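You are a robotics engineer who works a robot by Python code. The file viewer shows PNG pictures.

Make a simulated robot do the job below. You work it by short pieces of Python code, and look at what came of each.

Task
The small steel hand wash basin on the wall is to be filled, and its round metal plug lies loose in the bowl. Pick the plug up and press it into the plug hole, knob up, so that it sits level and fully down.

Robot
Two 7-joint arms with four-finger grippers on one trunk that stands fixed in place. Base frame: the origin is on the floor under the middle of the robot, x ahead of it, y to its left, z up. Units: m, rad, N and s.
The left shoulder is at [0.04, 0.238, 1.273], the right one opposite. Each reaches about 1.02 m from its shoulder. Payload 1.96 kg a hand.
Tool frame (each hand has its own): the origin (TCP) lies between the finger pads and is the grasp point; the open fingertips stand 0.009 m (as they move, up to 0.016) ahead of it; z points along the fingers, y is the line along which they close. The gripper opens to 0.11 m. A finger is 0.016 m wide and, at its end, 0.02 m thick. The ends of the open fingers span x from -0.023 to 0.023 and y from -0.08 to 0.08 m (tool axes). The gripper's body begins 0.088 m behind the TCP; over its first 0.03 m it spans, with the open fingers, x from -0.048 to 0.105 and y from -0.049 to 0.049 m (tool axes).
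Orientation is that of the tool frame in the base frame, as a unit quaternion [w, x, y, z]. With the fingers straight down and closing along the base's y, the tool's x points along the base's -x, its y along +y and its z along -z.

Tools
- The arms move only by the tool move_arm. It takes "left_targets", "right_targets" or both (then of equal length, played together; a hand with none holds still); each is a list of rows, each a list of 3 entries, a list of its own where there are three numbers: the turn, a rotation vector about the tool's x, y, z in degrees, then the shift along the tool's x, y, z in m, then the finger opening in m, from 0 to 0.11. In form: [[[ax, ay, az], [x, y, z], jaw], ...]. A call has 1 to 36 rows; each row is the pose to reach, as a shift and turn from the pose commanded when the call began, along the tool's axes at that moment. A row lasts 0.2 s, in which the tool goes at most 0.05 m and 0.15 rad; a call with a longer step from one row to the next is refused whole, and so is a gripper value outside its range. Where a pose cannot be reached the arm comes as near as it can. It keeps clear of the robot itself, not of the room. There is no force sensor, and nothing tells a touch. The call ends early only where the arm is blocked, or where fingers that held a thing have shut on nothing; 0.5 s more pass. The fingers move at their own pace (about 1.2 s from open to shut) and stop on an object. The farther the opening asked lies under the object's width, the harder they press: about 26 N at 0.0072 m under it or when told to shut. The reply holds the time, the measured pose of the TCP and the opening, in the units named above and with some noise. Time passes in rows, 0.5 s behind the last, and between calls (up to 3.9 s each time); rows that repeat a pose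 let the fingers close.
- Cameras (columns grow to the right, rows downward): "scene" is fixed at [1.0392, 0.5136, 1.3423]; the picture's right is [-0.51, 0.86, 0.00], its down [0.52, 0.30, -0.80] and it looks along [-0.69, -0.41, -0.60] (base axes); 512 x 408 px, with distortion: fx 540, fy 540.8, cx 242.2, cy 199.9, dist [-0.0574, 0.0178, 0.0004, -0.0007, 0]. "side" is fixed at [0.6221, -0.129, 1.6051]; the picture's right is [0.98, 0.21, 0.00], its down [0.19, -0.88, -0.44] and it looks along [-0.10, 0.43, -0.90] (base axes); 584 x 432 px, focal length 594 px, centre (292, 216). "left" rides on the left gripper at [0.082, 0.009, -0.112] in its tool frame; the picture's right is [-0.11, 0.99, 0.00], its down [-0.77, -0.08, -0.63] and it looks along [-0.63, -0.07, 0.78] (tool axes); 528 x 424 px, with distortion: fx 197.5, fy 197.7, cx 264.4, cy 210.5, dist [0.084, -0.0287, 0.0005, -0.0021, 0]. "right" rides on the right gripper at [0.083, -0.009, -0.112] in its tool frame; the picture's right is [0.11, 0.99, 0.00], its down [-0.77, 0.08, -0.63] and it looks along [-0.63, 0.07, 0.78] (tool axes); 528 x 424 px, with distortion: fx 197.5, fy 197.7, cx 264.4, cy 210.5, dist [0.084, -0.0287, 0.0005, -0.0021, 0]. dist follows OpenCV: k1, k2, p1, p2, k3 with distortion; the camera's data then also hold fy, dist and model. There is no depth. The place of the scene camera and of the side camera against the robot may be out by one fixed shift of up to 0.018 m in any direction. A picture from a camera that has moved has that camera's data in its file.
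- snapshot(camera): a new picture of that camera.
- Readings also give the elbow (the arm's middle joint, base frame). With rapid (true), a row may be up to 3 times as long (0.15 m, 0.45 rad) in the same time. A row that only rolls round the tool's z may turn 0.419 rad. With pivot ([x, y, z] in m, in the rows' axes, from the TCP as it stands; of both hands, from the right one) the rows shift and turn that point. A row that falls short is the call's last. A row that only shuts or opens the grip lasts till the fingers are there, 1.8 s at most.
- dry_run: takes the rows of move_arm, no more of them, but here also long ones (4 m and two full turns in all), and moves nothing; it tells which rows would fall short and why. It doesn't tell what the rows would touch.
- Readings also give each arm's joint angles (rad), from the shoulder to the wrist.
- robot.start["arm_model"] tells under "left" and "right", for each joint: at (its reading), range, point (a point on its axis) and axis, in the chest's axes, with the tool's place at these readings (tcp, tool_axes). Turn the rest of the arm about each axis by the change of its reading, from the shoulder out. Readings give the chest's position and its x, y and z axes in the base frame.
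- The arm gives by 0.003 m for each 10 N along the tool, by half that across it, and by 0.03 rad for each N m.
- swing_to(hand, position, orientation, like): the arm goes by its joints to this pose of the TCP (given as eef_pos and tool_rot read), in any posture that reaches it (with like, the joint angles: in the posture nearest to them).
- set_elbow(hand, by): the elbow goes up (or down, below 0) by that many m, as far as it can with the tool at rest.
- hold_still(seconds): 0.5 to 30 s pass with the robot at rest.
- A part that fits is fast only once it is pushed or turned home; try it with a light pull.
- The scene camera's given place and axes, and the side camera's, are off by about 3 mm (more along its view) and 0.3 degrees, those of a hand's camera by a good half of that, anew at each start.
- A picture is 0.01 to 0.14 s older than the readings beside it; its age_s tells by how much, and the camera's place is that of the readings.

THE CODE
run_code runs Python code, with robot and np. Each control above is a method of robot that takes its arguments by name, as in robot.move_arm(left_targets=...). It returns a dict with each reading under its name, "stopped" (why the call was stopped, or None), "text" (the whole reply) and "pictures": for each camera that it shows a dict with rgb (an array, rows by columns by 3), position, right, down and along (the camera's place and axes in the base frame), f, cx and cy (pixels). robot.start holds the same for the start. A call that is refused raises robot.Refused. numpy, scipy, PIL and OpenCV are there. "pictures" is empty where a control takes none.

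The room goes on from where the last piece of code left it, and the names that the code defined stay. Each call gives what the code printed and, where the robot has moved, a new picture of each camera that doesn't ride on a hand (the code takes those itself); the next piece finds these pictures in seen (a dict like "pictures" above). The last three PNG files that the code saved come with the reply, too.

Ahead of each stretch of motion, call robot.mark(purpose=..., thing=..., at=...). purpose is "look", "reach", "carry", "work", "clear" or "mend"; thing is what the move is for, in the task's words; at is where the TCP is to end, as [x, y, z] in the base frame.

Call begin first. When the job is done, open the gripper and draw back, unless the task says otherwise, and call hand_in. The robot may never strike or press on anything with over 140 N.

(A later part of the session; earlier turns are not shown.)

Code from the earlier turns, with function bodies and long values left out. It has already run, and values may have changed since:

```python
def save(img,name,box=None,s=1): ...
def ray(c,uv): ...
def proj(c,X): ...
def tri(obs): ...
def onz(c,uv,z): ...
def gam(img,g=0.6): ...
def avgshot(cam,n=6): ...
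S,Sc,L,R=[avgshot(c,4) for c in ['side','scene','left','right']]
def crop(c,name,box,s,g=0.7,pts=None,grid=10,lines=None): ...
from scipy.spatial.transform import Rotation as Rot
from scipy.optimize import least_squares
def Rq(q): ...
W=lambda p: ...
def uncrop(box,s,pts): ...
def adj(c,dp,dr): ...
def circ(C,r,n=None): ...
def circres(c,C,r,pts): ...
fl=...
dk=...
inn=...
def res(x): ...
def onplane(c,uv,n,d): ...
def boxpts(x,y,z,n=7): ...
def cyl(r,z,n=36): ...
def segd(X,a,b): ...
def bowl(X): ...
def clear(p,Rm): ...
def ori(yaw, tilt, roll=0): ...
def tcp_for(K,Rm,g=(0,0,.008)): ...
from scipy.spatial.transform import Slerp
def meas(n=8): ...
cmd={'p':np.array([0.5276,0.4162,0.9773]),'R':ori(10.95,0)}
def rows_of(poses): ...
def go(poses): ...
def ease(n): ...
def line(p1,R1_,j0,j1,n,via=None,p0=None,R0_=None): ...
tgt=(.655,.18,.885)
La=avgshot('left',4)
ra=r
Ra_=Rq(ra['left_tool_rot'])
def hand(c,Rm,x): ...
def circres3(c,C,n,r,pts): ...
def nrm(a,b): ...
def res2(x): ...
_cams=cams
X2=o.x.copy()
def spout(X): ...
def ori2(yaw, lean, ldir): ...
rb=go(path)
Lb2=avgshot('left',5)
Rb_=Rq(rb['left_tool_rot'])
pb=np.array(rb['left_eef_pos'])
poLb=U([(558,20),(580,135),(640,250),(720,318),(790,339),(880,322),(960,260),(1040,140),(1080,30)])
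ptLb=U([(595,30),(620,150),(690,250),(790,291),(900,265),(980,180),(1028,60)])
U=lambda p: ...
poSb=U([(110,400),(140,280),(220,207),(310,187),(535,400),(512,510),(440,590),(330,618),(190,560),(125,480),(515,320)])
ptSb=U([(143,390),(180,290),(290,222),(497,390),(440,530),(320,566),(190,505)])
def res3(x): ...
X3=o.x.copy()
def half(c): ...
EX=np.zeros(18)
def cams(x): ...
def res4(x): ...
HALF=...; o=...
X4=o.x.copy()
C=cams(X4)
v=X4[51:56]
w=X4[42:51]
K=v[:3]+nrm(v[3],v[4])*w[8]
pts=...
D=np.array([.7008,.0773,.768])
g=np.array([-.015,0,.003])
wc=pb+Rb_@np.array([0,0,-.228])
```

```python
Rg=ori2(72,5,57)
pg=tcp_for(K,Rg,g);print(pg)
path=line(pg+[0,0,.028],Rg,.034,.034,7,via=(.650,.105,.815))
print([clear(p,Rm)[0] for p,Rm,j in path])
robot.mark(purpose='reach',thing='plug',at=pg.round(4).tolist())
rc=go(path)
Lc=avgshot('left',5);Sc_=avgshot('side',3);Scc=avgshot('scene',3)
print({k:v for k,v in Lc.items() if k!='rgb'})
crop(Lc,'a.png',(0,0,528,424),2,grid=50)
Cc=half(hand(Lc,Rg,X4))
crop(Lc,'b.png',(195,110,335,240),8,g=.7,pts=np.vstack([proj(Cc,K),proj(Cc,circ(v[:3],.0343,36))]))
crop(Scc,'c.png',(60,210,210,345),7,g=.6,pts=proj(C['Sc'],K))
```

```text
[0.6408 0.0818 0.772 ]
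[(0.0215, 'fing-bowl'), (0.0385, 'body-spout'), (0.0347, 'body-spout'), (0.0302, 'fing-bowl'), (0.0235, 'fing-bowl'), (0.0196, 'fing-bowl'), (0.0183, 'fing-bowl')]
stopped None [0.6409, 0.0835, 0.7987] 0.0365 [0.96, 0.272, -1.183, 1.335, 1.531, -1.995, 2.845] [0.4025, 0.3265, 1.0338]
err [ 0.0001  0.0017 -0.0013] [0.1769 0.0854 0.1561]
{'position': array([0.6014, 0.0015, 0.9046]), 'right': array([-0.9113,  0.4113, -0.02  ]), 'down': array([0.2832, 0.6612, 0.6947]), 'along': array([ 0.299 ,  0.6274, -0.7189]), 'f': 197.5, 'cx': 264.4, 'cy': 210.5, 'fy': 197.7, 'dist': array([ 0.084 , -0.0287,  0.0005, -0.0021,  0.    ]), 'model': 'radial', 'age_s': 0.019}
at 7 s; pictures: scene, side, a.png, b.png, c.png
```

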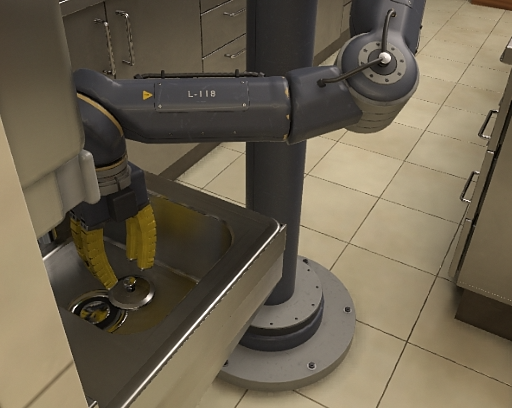

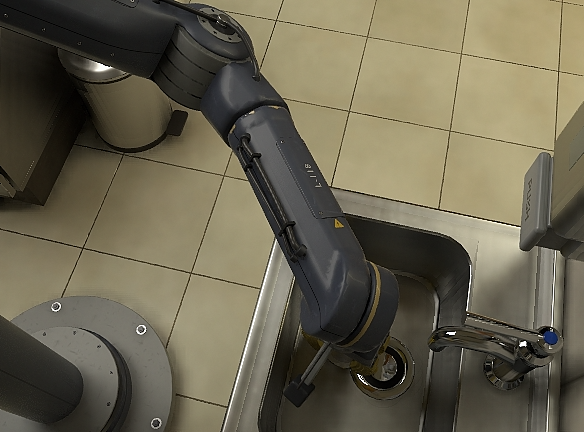

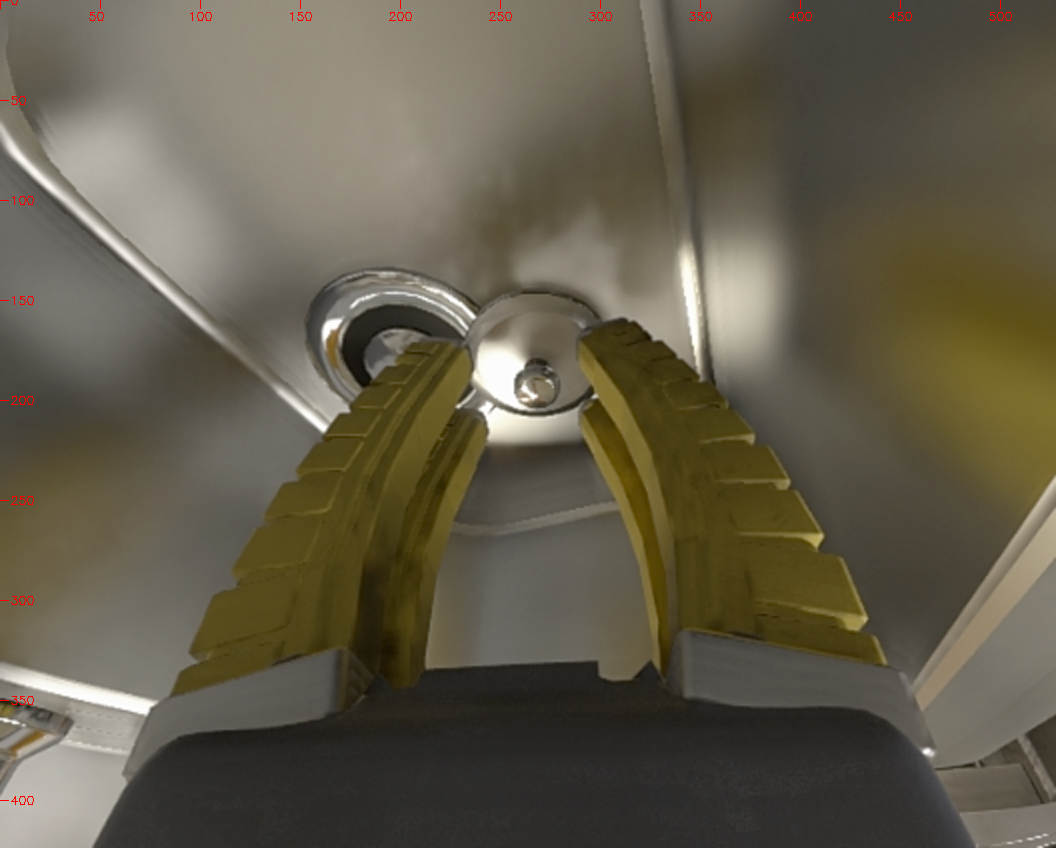

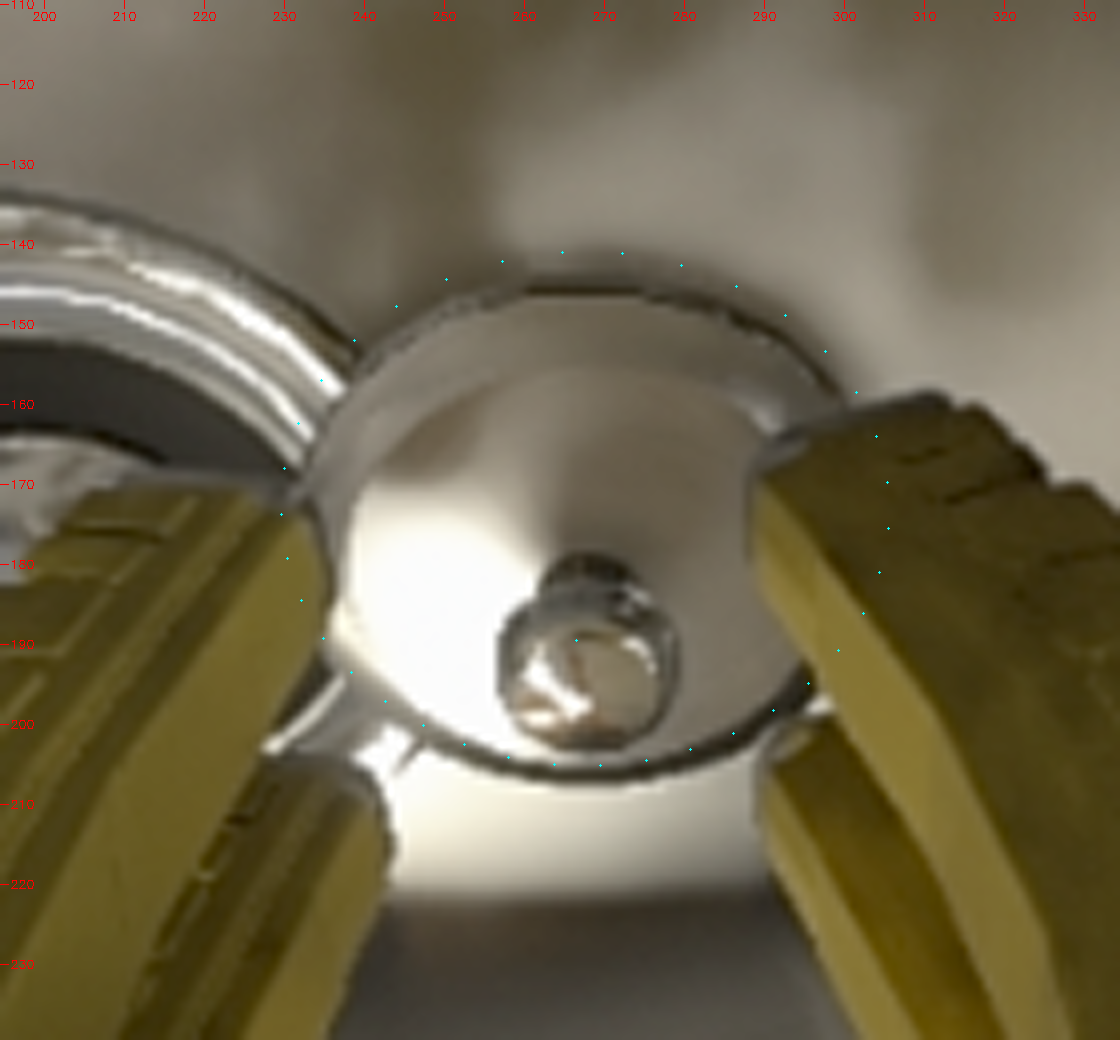

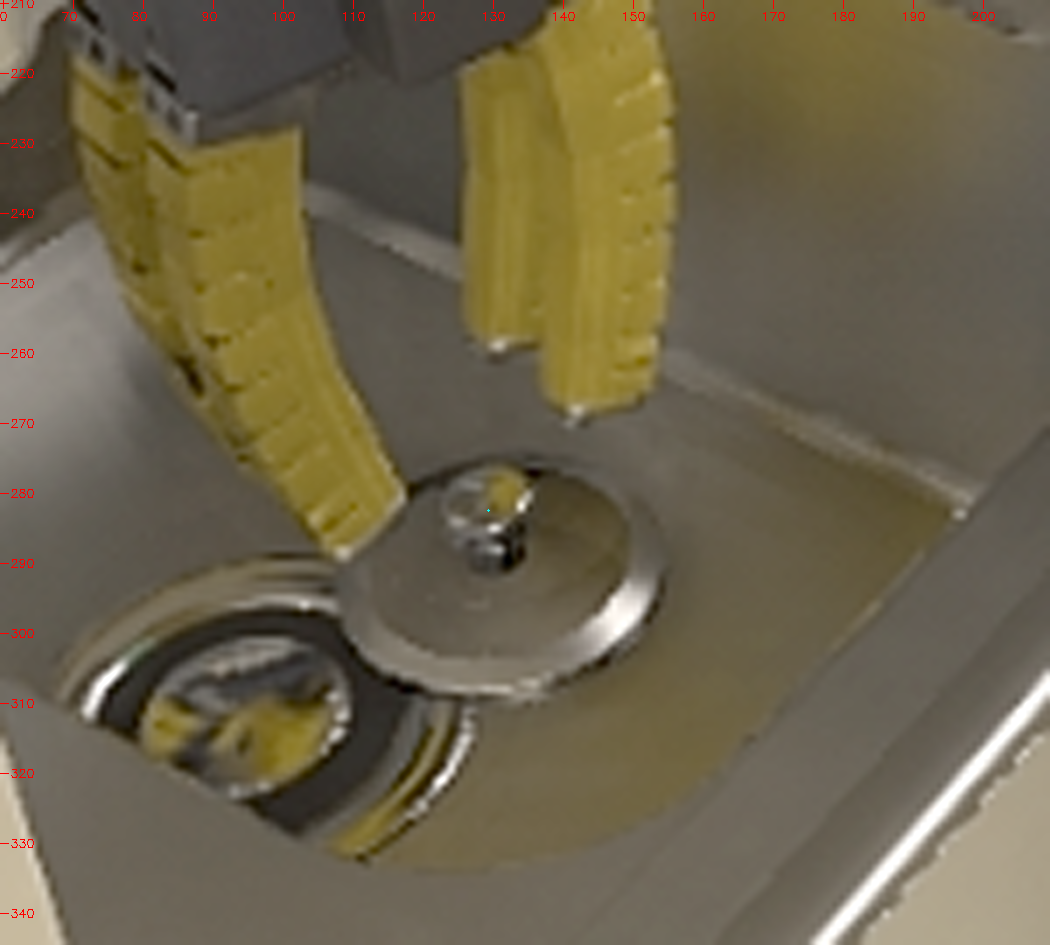

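```python
def camR(c): return Rot.from_matrix(np.stack([c['right'],c['down'],c['along']],1))
views={'L':(L,robot.start,np.array([0.5276,0.4162,0.9773])),'La':(La,ra,np.array(tgt)),'Lb':(Lb2,rb,np.array([.681,.184,.803])),'Lc':(Lc,rc,cmd['p'].copy())}
Mrot=Rot.concatenate([Rot.from_matrix(Rq(r['left_tool_rot'])).inv()*camR(c) for c,r,_ in views.values()]).mean();Mpos=np.array([.0822,.009,-.112])
def toolpose(c,r,pc=None):
    R1=camR(c)*Mrot.inv();p1=c['position']-R1.apply(Mpos)
    Rm=Rot.concatenate([R1,Rot.from_matrix(Rq(r['left_tool_rot']))]).mean().as_matrix()
    ps=[p1,np.array(r['left_eef_pos'])]+([pc] if pc is not None else [])
    return np.mean(ps,0),Rm,np.array(ps)
TP={k:toolpose(*a) for k,a in views.items()}
for k in TP: print(k,(TP[k][2]-TP[k][2][-1])[:2].ravel())
def mkcam(p,Rm,x,base=L):
    c=dict(base);A=Rm@Rot.from_rotvec(x[18:21]).as_matrix()@Mrot.as_matrix()
    c['position']=p+Rm@(Mpos+x[15:18]);c['right'],c['down'],c['along']=A.T;return half(c)
EX=np.zeros(24)
def tp(k):
    i=list(TP).index(k);return TP[k][0]+EX[6*i:6*i+3],Rot.from_rotvec(EX[6*i+3:6*i+6]).as_matrix()@TP[k][1]
def cams(x):
    C={k:half(c) for k,c in _cams(x).items()}
    for k in TP: C[k]=mkcam(*tp(k),x)
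    return C
W=lambda p: tp('L')[0]+tp('L')[1]@np.array(p)
U=lambda p:uncrop((195,110),8,p);V=lambda p:uncrop((60,210),7,p)
poLc=U([(305,465),(360,370),(450,310),(590,286),(720,308),(800,355),(840,400)]);ptLc=U([(400,440),(480,385),(600,364),(720,398),(400,718),(480,760),(600,772),(720,745),(345,560)])
poScc=V([(337,590),(375,660),(440,692),(510,700),(600,670),(650,620),(665,560),(630,490)])
ptScc=V([(365,590),(420,645),(500,657),(590,620),(628,550),(600,490),(520,466)])
fl['Lc']=U([(5,189),(130,208),(250,260),(350,340)]);dk['Lc']=U([(30,338),(150,357),(250,410),(300,465)])
def res5(x):
    EX[:]=x[56:80];C=cams(x);w=x[42:51];v=x[51:56];Pc=v[:3];n=nrm(v[3],v[4]);K=Pc+n*w[8]
    r=[res3(x[:56]),x[56:80]/np.tile([.0006]*3+[.002]*3,4)]
    r+=[circres3(C['Lc'],Pc,n,w[5],poLc)/.6,circres3(C['Sc'],Pc,n,w[5],poScc)/.6,circres3(C['Lc'],Pc+n*w[6],n,w[7],ptLc)/.8,circres3(C['Sc'],Pc+n*w[6],n,w[7],ptScc)/.7]
    r+=[(proj(C['Lc'],K)[0]-U([(588,668)])[0])/.5,(proj(C['Sc'],K)[0]-V([(488,503)])[0])/.5]
    p,Rm=tp('Lc');yi,zi,yo,zo=x[80:84];F=lambda *a:p+Rm@np.array(a)
    for k,X,uv in[('Lc',F(-.015,-yi,zi),(243.2,213.5)),('Lc',F(-.015,yi,zi),(289,208.5)),('Lc',F(.015,-yi,zi),(235.2,179.5)),('Lc',F(.015,yi,zi),(287.8,174)),
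                  ('Sc',F(-.022,-yi,zi),(117.7,280.3)),('Sc',F(-.022,-yo,zo),(107.5,289.5)),('Sc',F(-.022,yi,zi),(141.7,270)),('Sc',F(-.022,yo,zo),(152.5,267)),('Sc',F(.008,yi,zi),(130.7,260))]:
        r.append((proj(C[k],X)[0]-uv)/1.)
    return np.concatenate(r)
o=least_squares(res5,np.r_[X4[:15],np.zeros(6),X4[21:56],np.zeros(24),.018,.006,.036,.013],x_scale=.003,max_nfev=6);res5(o.x)
X5=o.x.copy();print(o.cost,len(o.fun));print(X5[:3],X5[15:21]);print(X5[27:35],X5[42:51],X5[51:56]);print(X5[56:80].reshape(4,6),X5[80:],X5[38:42]);print(o.fun[-22:])
C=cams(X5);v=X5[51:56];w=X5[42:51];K=v[:3]+nrm(v[3],v[4])*w[8];p,Rm=tp('Lc');print('knob',K,'tool',Rm.T@(K-p),p-cmd['p'])
```

```text
L [-0.0015  0.0018  0.0006  0.0004 -0.0002  0.0001]
La [-0.002   0.0011  0.0002 -0.0007  0.0013 -0.0009]
Lb [ 0.0002  0.0001  0.0006  0.0002 -0.0004  0.0018]
Lc [ 0.0005  0.0028  0.0003  0.0001  0.0017 -0.0013]
50005.63201740065 358
[ 0.0345 -0.0371 -0.0872] [ 0.0099  0.006  -0.0074  0.0202  0.0167 -0.0087]
[0.6984 0.0683 0.7493 0.7488 0.7501 0.0456 0.0304 0.0204] [ 0.6855  0.1797  0.7353 -0.1526 -0.2846  0.0366  0.0038  0.0304  0.0718] [ 0.6406  0.0919  0.746  -0.4479  0.4515]
[[ 0.0012  0.0002 -0.0032  0.0051  0.0001  0.0022]
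 [ 0.0058 -0.0018 -0.0067  0.0035 -0.0012  0.0137]
 [ 0.0027  0.0024 -0.008   0.0072 -0.0071 -0.0035]
 [-0.0097 -0.      0.0182 -0.0196 -0.0041 -0.0087]] [0.0206 0.0234 0.0371 0.0349] [0.0685 0.0203 0.0994 0.0422]
[ 55.6148  60.0159  42.2225 -49.8345  -3.1596  -5.8136  -3.7014  -3.7361
  -1.5276  -0.8426  -3.6233   0.8502   2.3677  -2.2547   3.942    0.921
   2.8049  -6.1076   2.5292  -2.21     1.6752  -4.8635]
knob [0.6135 0.1192 0.8065] tool [-0.0276  0.0289  0.0121] [-0.0094  0.0015  0.0179]
at 7 s; pictures: none, as the robot has not moved
```

```python
U1=lambda p:uncrop((195,110),8,p)
U=lambda p: uncrop((310,300),9,p) if p==[(334,370)] else U1(p)
o=least_squares(res5,np.r_[X4[:15],np.zeros(6),X4[21:56],np.zeros(24),.018,.006,.036,.013],x_scale=.003,max_nfev=6);res5(o.x)
X5=o.x.copy();print(o.cost,len(o.fun));print(X5[:3],X5[15:21]);print(X5[27:35],X5[42:51],X5[51:56]);print(X5[56:80].reshape(4,6),X5[80:],X5[38:42]);print(o.fun[-22:])
C=cams(X5);v=X5[51:56];w=X5[42:51];K=v[:3]+nrm(v[3],v[4])*w[8];p,Rm=tp('Lc');print('knob',K,'tool',Rm.T@(K-p),p-cmd['p'])
```

```text
105.45533546570901 358
[-0.0064 -0.0008 -0.0134] [0.     0.0002 0.0013 0.0011 0.0032 0.0009]
[0.6999 0.0776 0.7493 0.7489 0.751  0.0455 0.0304 0.0204] [ 0.6837  0.1869  0.7532 -0.0281 -0.0169  0.034   0.0054  0.0277  0.0189] [ 0.6443  0.0971  0.7526  0.0047 -0.0002]
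[[-0.0001  0.0001 -0.      0.0013  0.0009 -0.    ]
 [ 0.0001 -0.0001  0.0002 -0.0009 -0.0015 -0.0004]
 [-0.0002  0.0003 -0.0004 -0.0003  0.0001 -0.0011]
 [ 0.0002 -0.0003  0.0002 -0.0006 -0.0006  0.0008]] [0.0183 0.0095 0.0363 0.0141] [0.0628 0.0067 0.08   0.0003]
[-0.2795  0.4197  0.7154  1.4988 -0.3651 -0.7476  0.247   0.4303  0.0452
  0.0642  0.2932  0.6126  0.8506  1.067   0.1131  0.4543 -0.6657 -0.3715
 -0.3646 -0.4306 -0.8075 -0.0149]
knob [0.6444 0.0971 0.7715] tool [-0.0121  0.0022  0.0294] [ 0.0004  0.0012 -0.0002]
at 7 s; pictures: none, as the robot has not moved
```

```python
g=np.array([-.015,0,.003])
pg=tcp_for(K,Rg,g)-np.array([.0002,.0006,.0003]);print(pg,clear(pg,Rg)[:2])
path=line(pg,Rg,.034,.030,5,via=pg+[0,0,.014])
path+=[(pg,Rg,.0125)]
robot.mark(purpose='reach',thing='plug',at=pg.round(4).tolist())
rd=go(path)
Ld=avgshot('left',5);Scd=avgshot('scene',3)
print(toolpose(Ld,rd,cmd['p'])[2])
crop(Ld,'b.png',(185,130,345,270),7,g=.7)
crop(Scd,'c.png',(60,210,210,345),7,g=.6)
```

```text
[0.6394 0.0821 0.7729] [(0.013, 'fing-bowl'), (0.0193, 'body-bowl')]
stopped None [0.6385, 0.0817, 0.7742] 0.0194 [0.93, 0.258, -1.187, 1.293, 1.473, -1.939, 2.8] [0.3995, 0.3214, 1.0221]
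err [-0.0009 -0.0004  0.0013] [ 0.3305  0.0572 -0.0103]
[[0.6385 0.0842 0.774 ]
 [0.6385 0.0817 0.7742]
 [0.6394 0.0821 0.7729]]
at 9 s; pictures: scene, side, b.png, c.png
```

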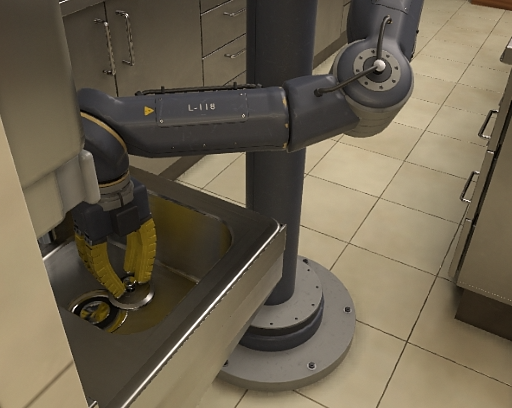

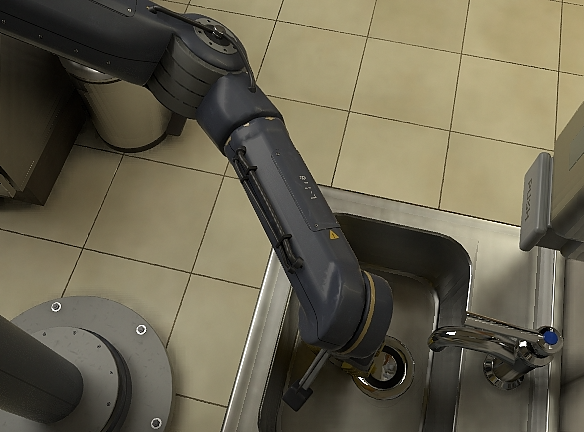

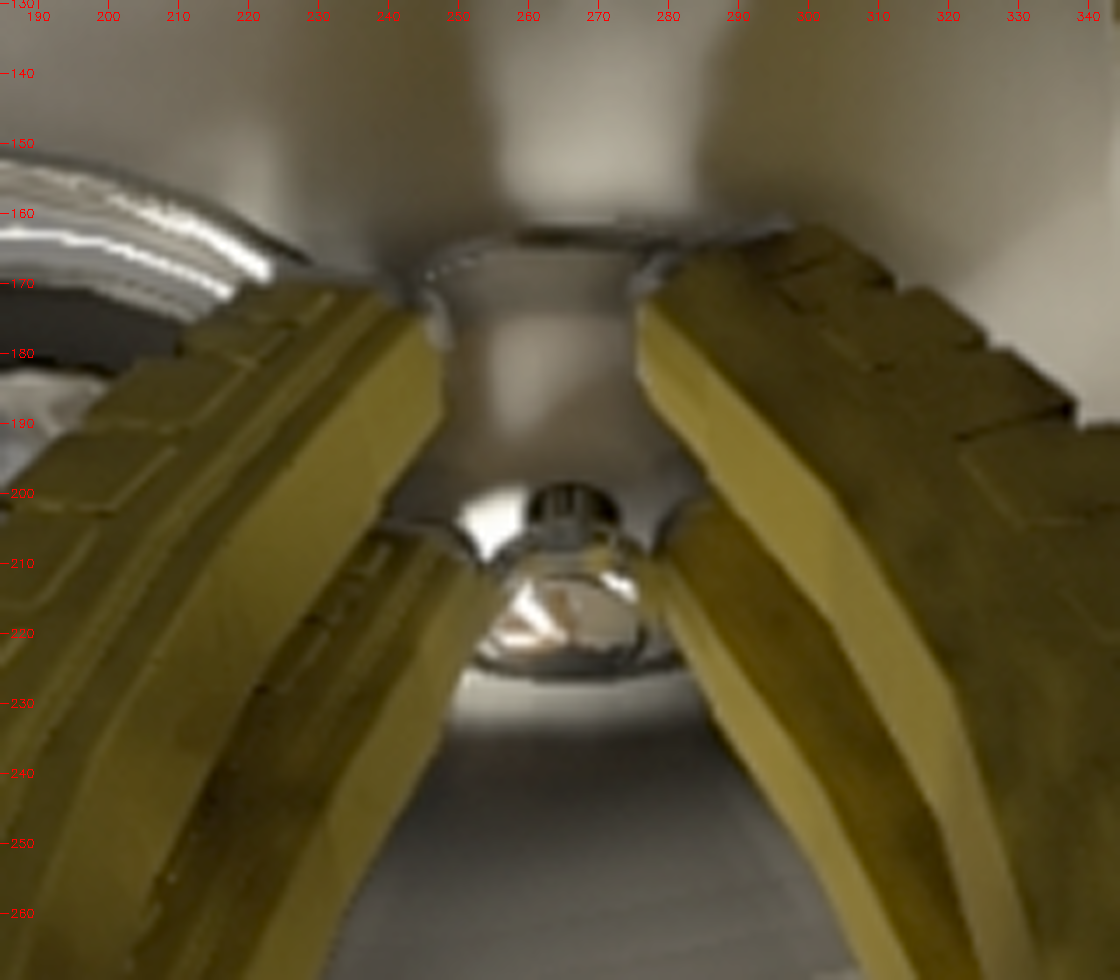

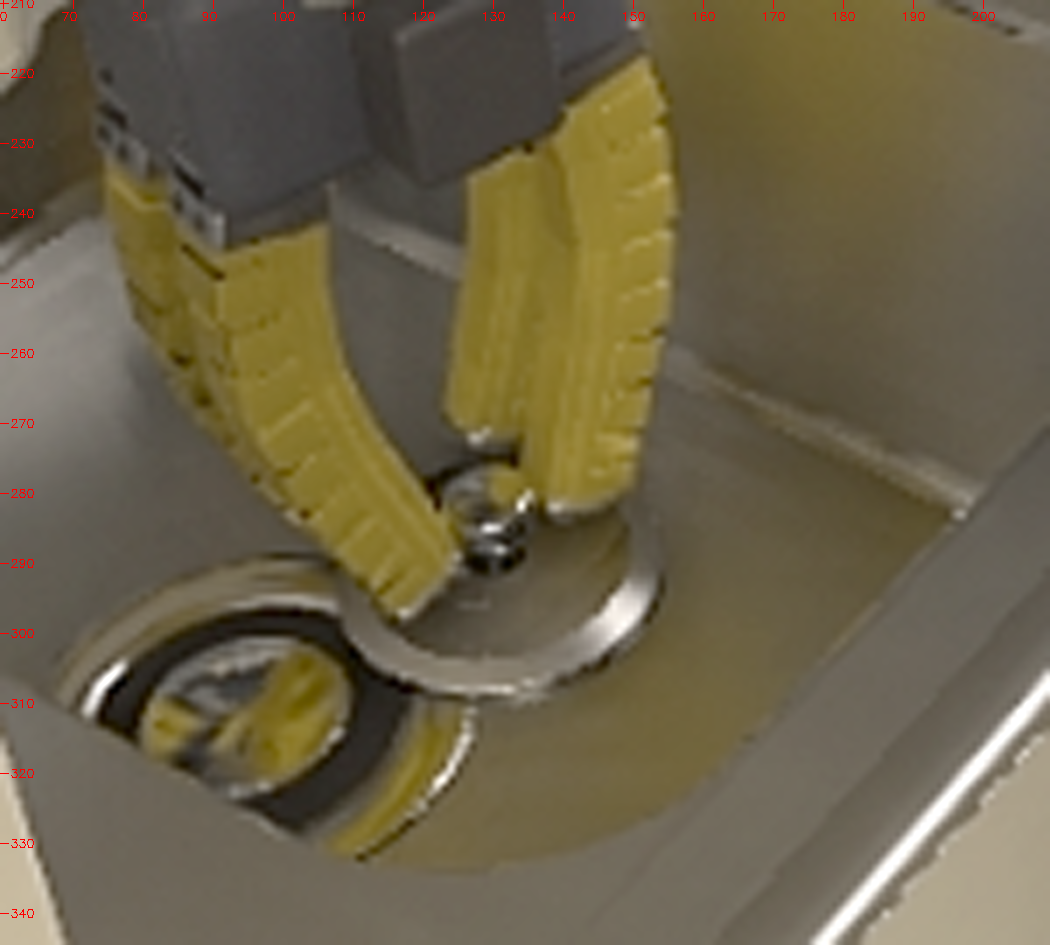

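```python
g=np.array([-.015,-.0003,.004])
Rp=ori2(55,5.5,38)
D=np.array([.6999,.0776,.7715])
pp=tcp_for(D,Rp,g);p0=cmd['p'].copy();p3=pp+[0,0,.009]
sl=Slerp([0,1],Rot.from_matrix([cmd['R'],Rp]))
b1=p0+[0,0,.03];b2=p3+[-.012,0,.012]
path=[((1-s)**3*p0+3*s*(1-s)**2*b1+3*s*s*(1-s)*b2+s**3*p3,sl(min(1,s*s*(3-2*s))).as_matrix(),.0125) for s in ease(10)]
for p,Rm,j in path: print(p,clear(p,Rm)[:2])
assert min(clear(p,Rm)[0][0] for p,Rm,j in path)>.007
robot.mark(purpose='carry',thing='plug',at=pp.round(4).tolist())
re=go(path)
Le=avgshot('left',5);Sce=avgshot('scene',4);Se=avgshot('side',3)
print(toolpose(Le,re,cmd['p'])[2])
crop(Le,'b.png',(185,130,345,270),7,g=.7)
crop(Sce,'c.png',(40,240,160,345),9,g=.6)
crop(Se,'a.png',(330,260,480,420),6,g=.6)
```

```text
[0.6395 0.082  0.7754] [(0.0134, 'fing-bowl'), (0.0197, 'body-bowl')]
[0.6406 0.0816 0.7811] [(0.0153, 'fing-bowl'), (0.0215, 'body-bowl')]
[0.6443 0.0801 0.7874] [(0.0196, 'fing-bowl'), (0.0246, 'cam-bowl')]
[0.6512 0.0773 0.792 ] [(0.0269, 'fing-bowl'), (0.0278, 'cam-bowl')]
[0.6606 0.0737 0.7938] [(0.0214, 'body-spout'), (0.0313, 'cam-bowl')]
[0.6709 0.0701 0.7928] [(0.0157, 'body-spout'), (0.0271, 'wrist-lever')]
[0.6799 0.0673 0.79  ] [(0.0139, 'body-spout'), (0.0195, 'wrist-lever')]
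[0.6862 0.0658 0.7867] [(0.0137, 'body-spout'), (0.0139, 'wrist-lever')]
[0.6897 0.0653 0.7841] [(0.0111, 'wrist-lever'), (0.0119, 'box-spout')]
[0.6908 0.0653 0.7831] [(0.0103, 'wrist-lever'), (0.0111, 'box-spout')]
stopped None [0.6893, 0.0662, 0.7829] 0.0194 [0.99, 0.166, -1.166, 1.082, 1.419, -1.84, 2.358] [0.4155, 0.281, 1.0404]
err [-0.0015  0.0009 -0.0002] [ 0.21    0.0048 -0.2436]
[[0.6904 0.0659 0.7832]
 [0.6893 0.0662 0.7829]
 [0.6908 0.0653 0.7831]]
at 12 s; pictures: scene, side, b.png, c.png, a.png
```

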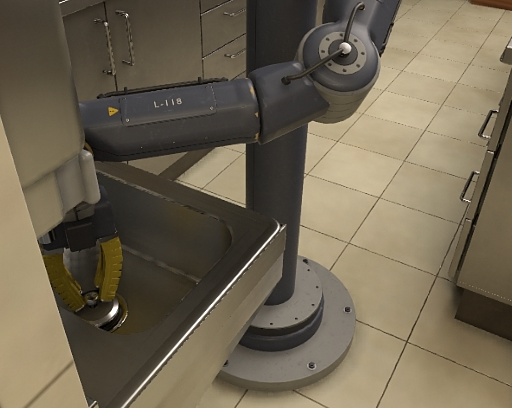

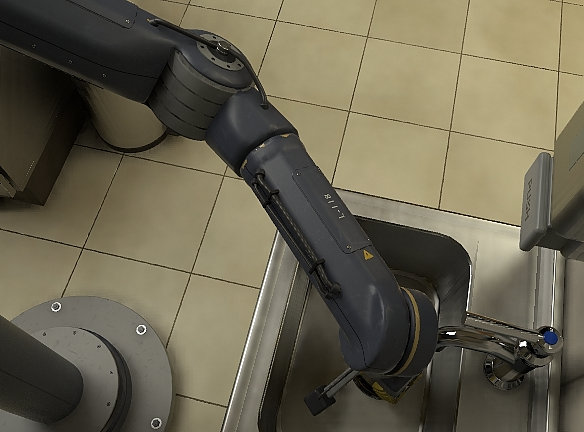

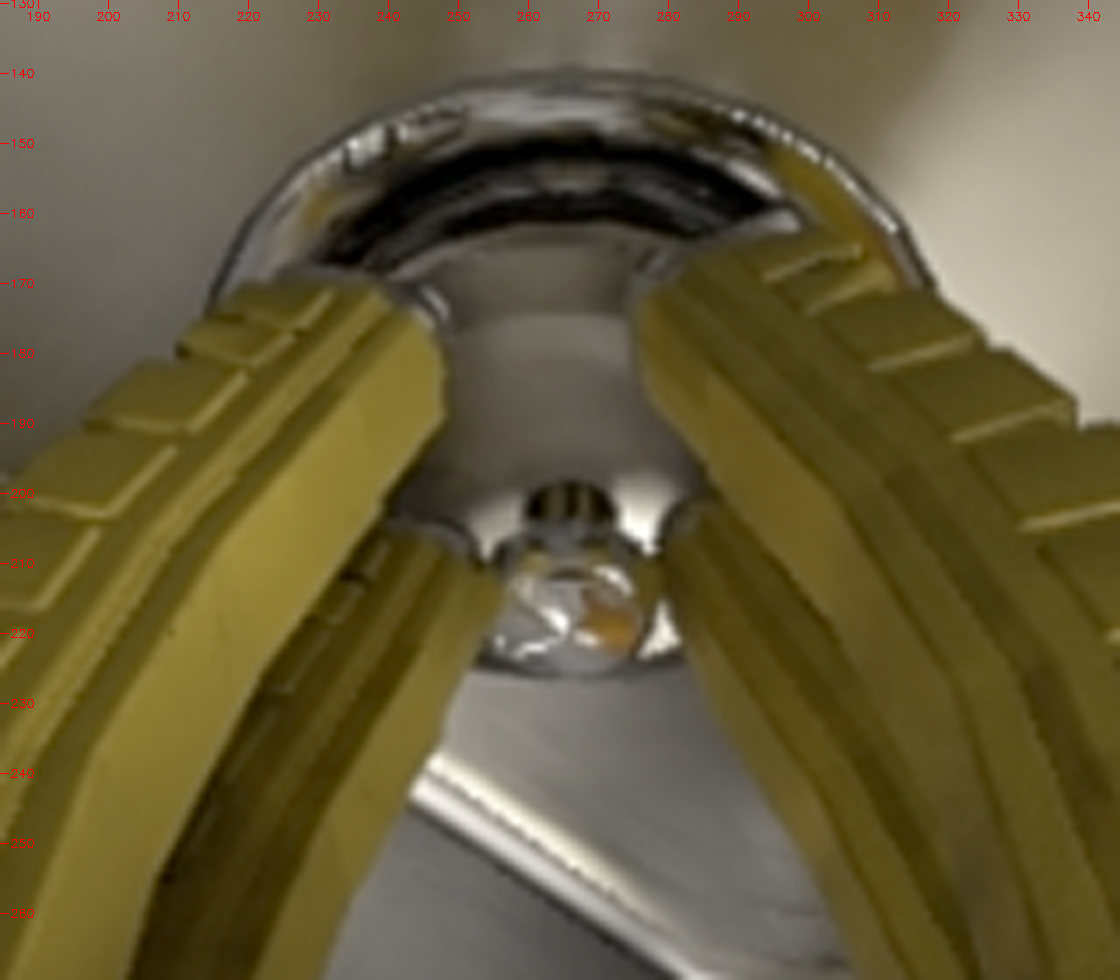

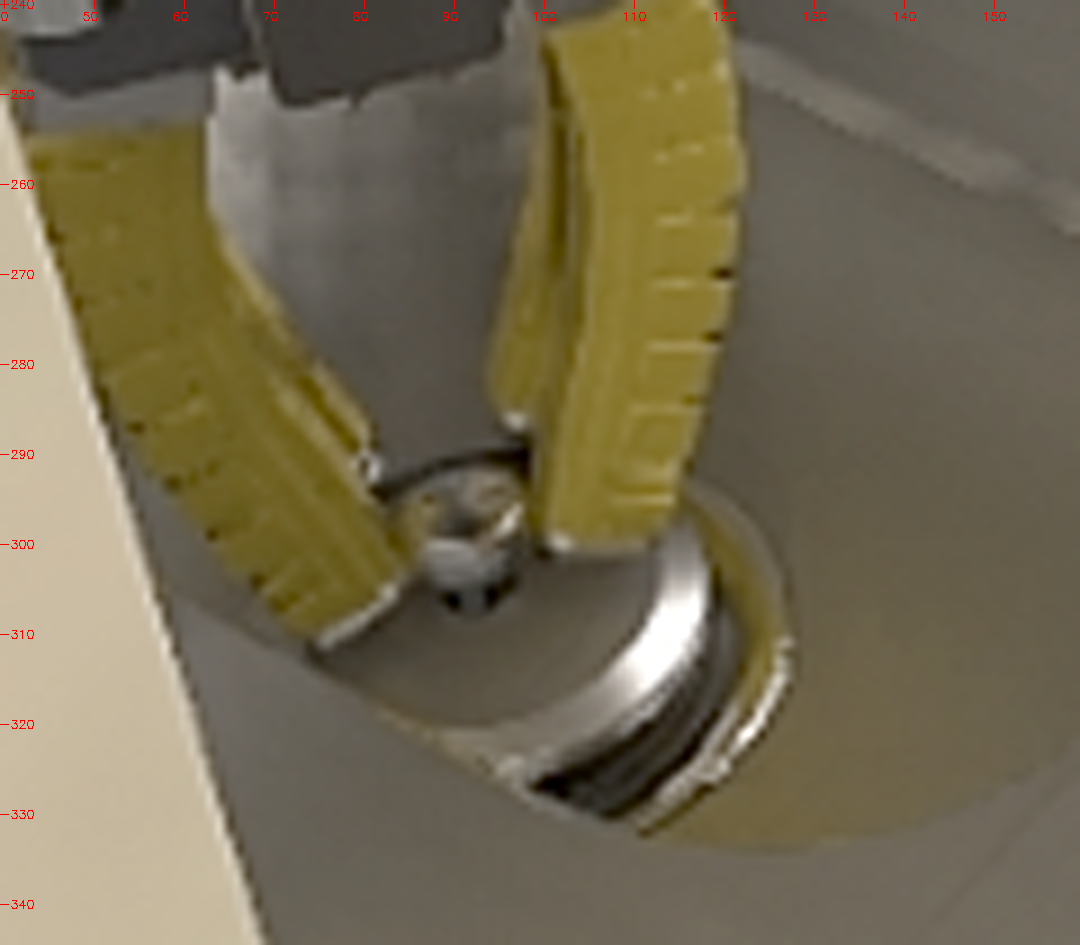

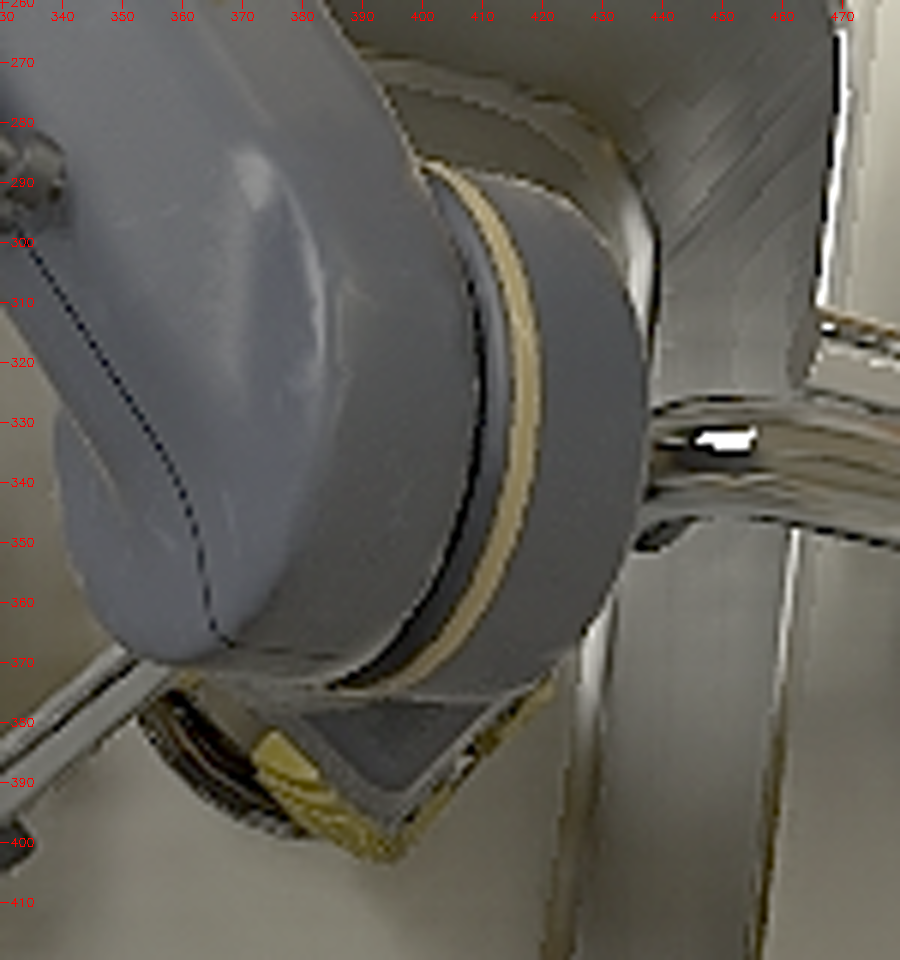

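```python
C=cams(X5);Dr=X5[27:30].copy();rf=X5[32];w=X5[42:51]
A=lambda p:uncrop((185,130),7,p);B=lambda p:uncrop((40,240),9,p)
def fitplug(Lx,rx,flL,poL_,ptL_,kL,flS,poS_,ptS_,kS):
    p,Rm,_=toolpose(Lx,rx)
    def f(x):
        c=mkcam(p+x[:3],Rot.from_rotvec(x[3:6]).as_matrix()@Rm,X5);Pc=x[6:9];n=nrm(*x[9:11]);K=Pc+n*w[8]
        return np.concatenate([x[:3]/.001,x[3:6]/.002,x[9:11]/.05,circres(c,Dr,rf,flL)/.5,circres3(c,Pc,n,w[5],poL_)/.6,circres3(c,Pc+n*w[6],n,w[7],ptL_)/.8,(proj(c,K)[0]-kL)/.6,
          circres3(C['Sc'],Pc,n,w[5],poS_)/.6,circres3(C['Sc'],Pc+n*w[6],n,w[7],ptS_)/.7,(proj(C['Sc'],K)[0]-kS)/.6])
    o=least_squares(f,np.r_[np.zeros(6),Dr+[0,0,.01],0,0],x_scale=.003)
    print('cost',o.cost,'pose corr',o.x[:6],'plug-drain',o.x[6:9]-Dr,'tilt',o.x[9:],'sd',np.sqrt(np.diag(np.linalg.inv(o.jac.T@o.jac)))[6:],circres(C['Sc'],Dr,rf,flS))
    return o.x
xe=fitplug(Le,re,A([(207,308),(250,210),(330,135),(440,85),(570,68),(700,85),(810,135),(895,215),(935,288)]),A([(570,234),(490,242),(640,242)]),A([(570,314),(490,321),(570,673),(500,667),(660,662)]),A([(572,600)])[0],
  B([(795,650),(745,750),(645,833),(760,530)]),B([(715,590),(690,675),(620,745),(530,785)]),B([(655,570),(625,650),(550,710),(470,728),(480,462),(410,485)]),B([(462,523)])[0])
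```

```text
cost 10.05347911883997 pose corr [ 0.0011 -0.0008 -0.0003 -0.0001 -0.     -0.0001] plug-drain [0.0008 0.0005 0.0109] tilt [-0.0136  0.0103] sd [0.0005 0.0004 0.0003 0.0243 0.0197] [ 0.0404 -0.4005 -0.5639 -0.3954]
at 12 s; pictures: none, as the robot has not moved
```

```python
ph=cmd['p']+[-.0007,-.0004,0]
p1=ph+[0,0,-.015]
robot.mark(purpose='work',thing='plug into the plug hole',at=p1.round(4).tolist())
rf_=go(line(p1,Rp,.0125,.0125,7,via=ph+[0,0,-.010]))
Lf=avgshot('left',5);Scf=avgshot('scene',4)
print(toolpose(Lf,rf_,cmd['p'])[2])
crop(Lf,'b.png',(185,130,345,270),7,g=.7)
crop(Scf,'c.png',(40,240,160,345),9,g=.6)
```

```text
stopped None [0.6907, 0.0664, 0.7718] 0.0197 [0.979, 0.159, -1.169, 1.061, 1.395, -1.813, 2.334] [0.4129, 0.2784, 1.0385]
err [0.0006 0.0015 0.0037] [ 0.3275 -0.1949  0.0103]
[[0.6891 0.0659 0.7728]
 [0.6907 0.0664 0.7718]
 [0.6901 0.0649 0.7681]]
at 14 s; pictures: scene, side, b.png, c.png
```

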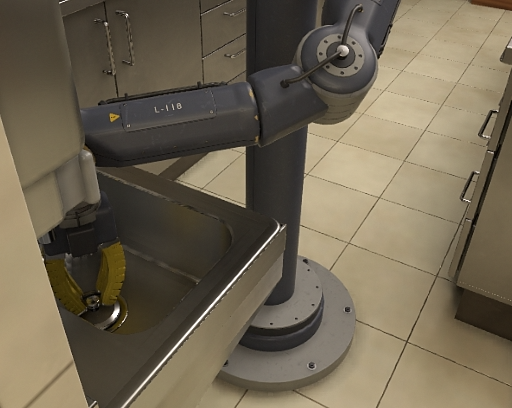

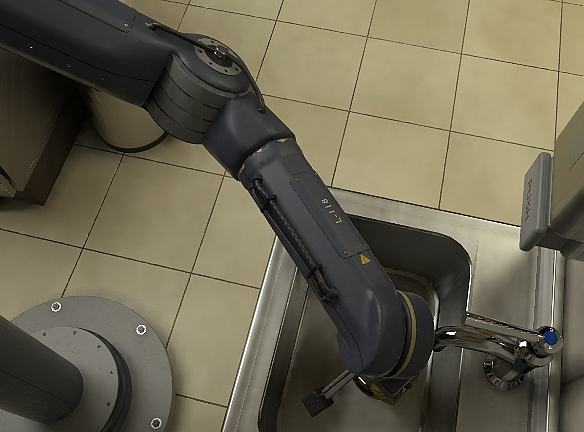

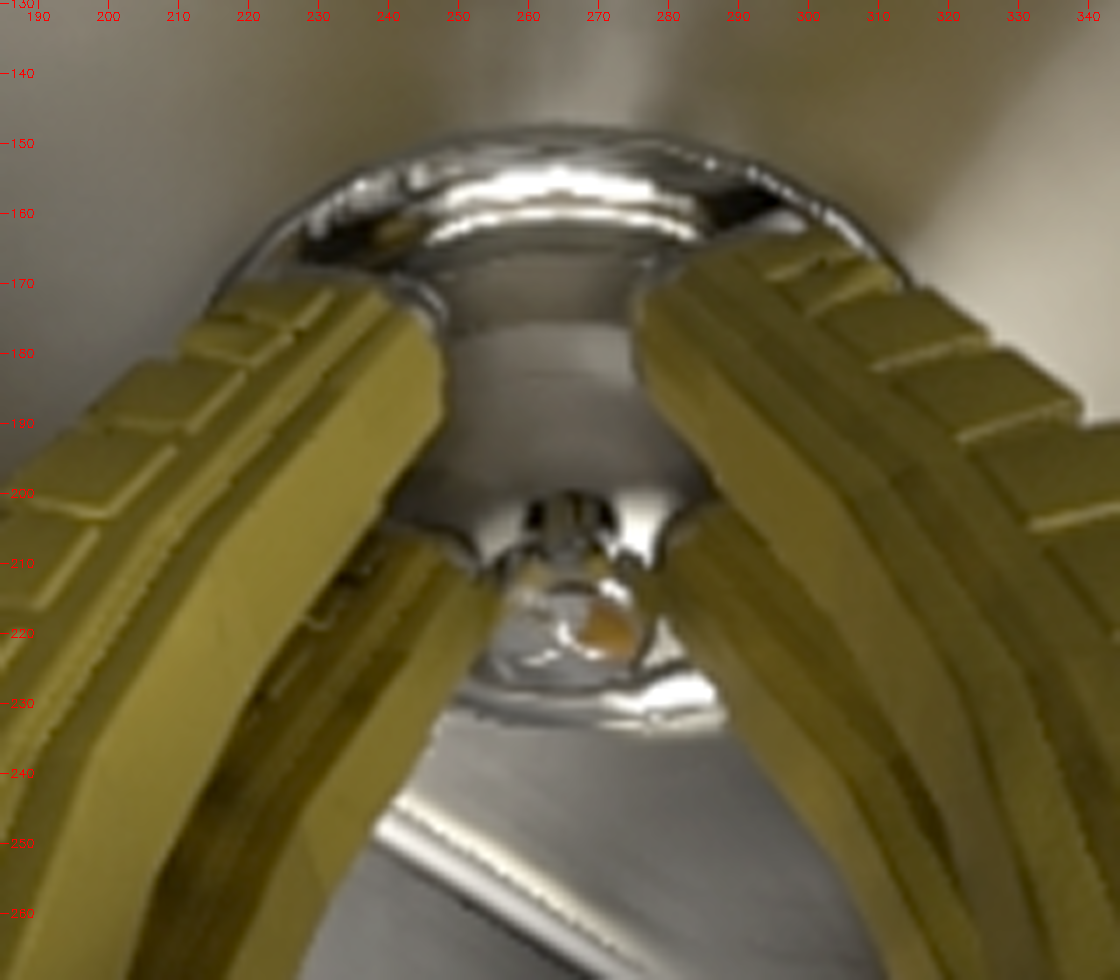

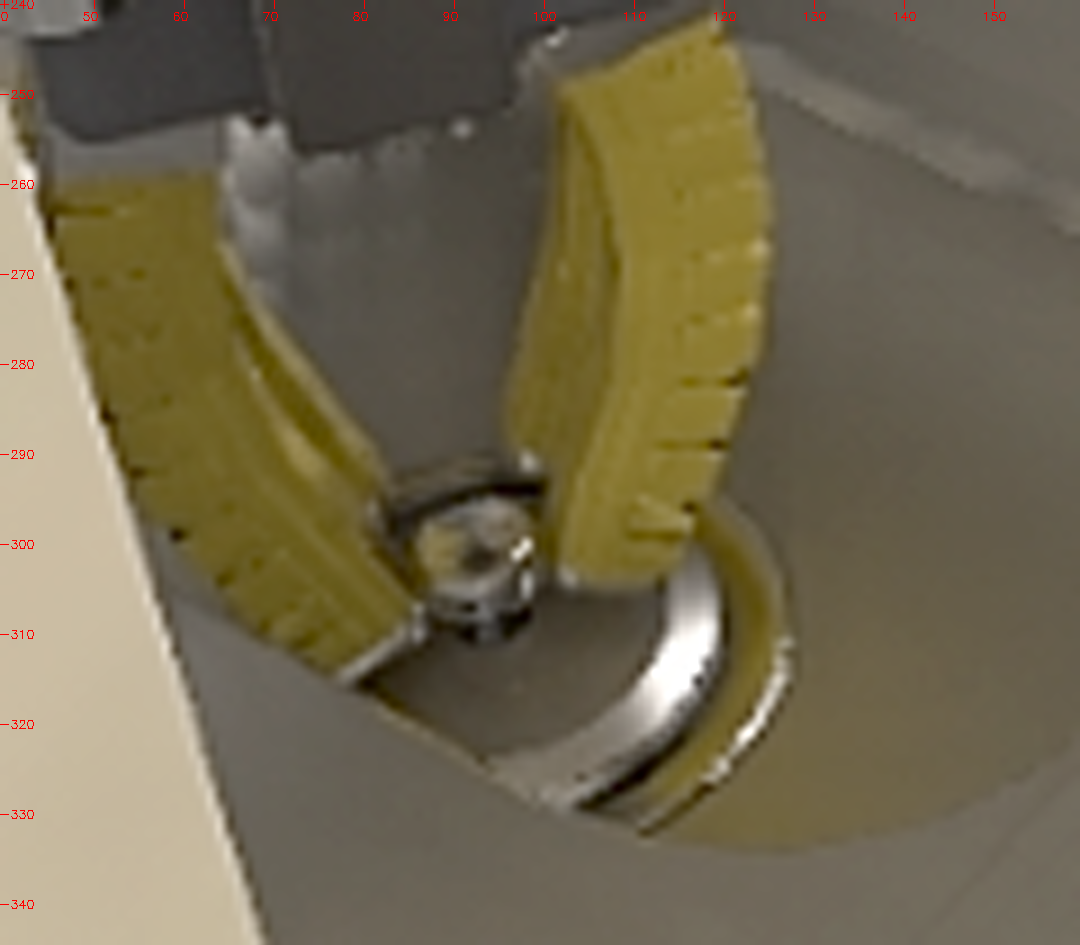

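```python
xf=fitplug(Lf,rf_,A([(212,298),(260,235),(350,172),(450,137),(565,124),(690,140),(780,178),(860,230),(912,283)]),A([(570,244),(490,252),(640,252)]),A([(570,322),(490,329),(570,690),(500,684),(660,678)]),A([(574,614)])[0],
  B([(795,650),(745,750),(645,833),(760,530)]),B([(728,620),(703,705),(635,772),(575,805)]),B([(668,600),(640,680),(565,738),(500,757),(480,489),(420,510)]),B([(476,553)])[0])
```

```text
cost 12.767604635774314 pose corr [ 0.0002 -0.0009 -0.0006 -0.0004  0.0002 -0.0001] plug-drain [-0.0005  0.0001  0.0028] tilt [-0.0232  0.0128] sd [0.0005 0.0004 0.0003 0.0244 0.0196] [ 0.0404 -0.4005 -0.5639 -0.3954]
at 14 s; pictures: none, as the robot has not moved
```

```python
p2=cmd['p']+[.0003,0,-.007]
robot.mark(purpose='work',thing='plug into the plug hole',at=p2.round(4).tolist())
rg=go(line(p2,Rp,.0125,.0125,4))
Lg=avgshot('left',5);Scg=avgshot('scene',4)
print(toolpose(Lg,rg,cmd['p'])[2])
crop(Lg,'b.png',(185,130,345,270),7,g=.7)
crop(Scg,'c.png',(40,240,160,345),9,g=.6)
```

```text
stopped None [0.6907, 0.0654, 0.7712] 0.0229 [0.979, 0.155, -1.168, 1.051, 1.391, -1.806, 2.325] [0.4141, 0.2781, 1.0381]
err [0.0003 0.0005 0.0101] [ 0.3219 -0.1938 -0.0912]
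[[0.6905 0.0651 0.77  ]
 [0.6907 0.0654 0.7712]
 [0.6904 0.0649 0.7611]]
at 15 s; pictures: scene, side, b.png, c.png
```

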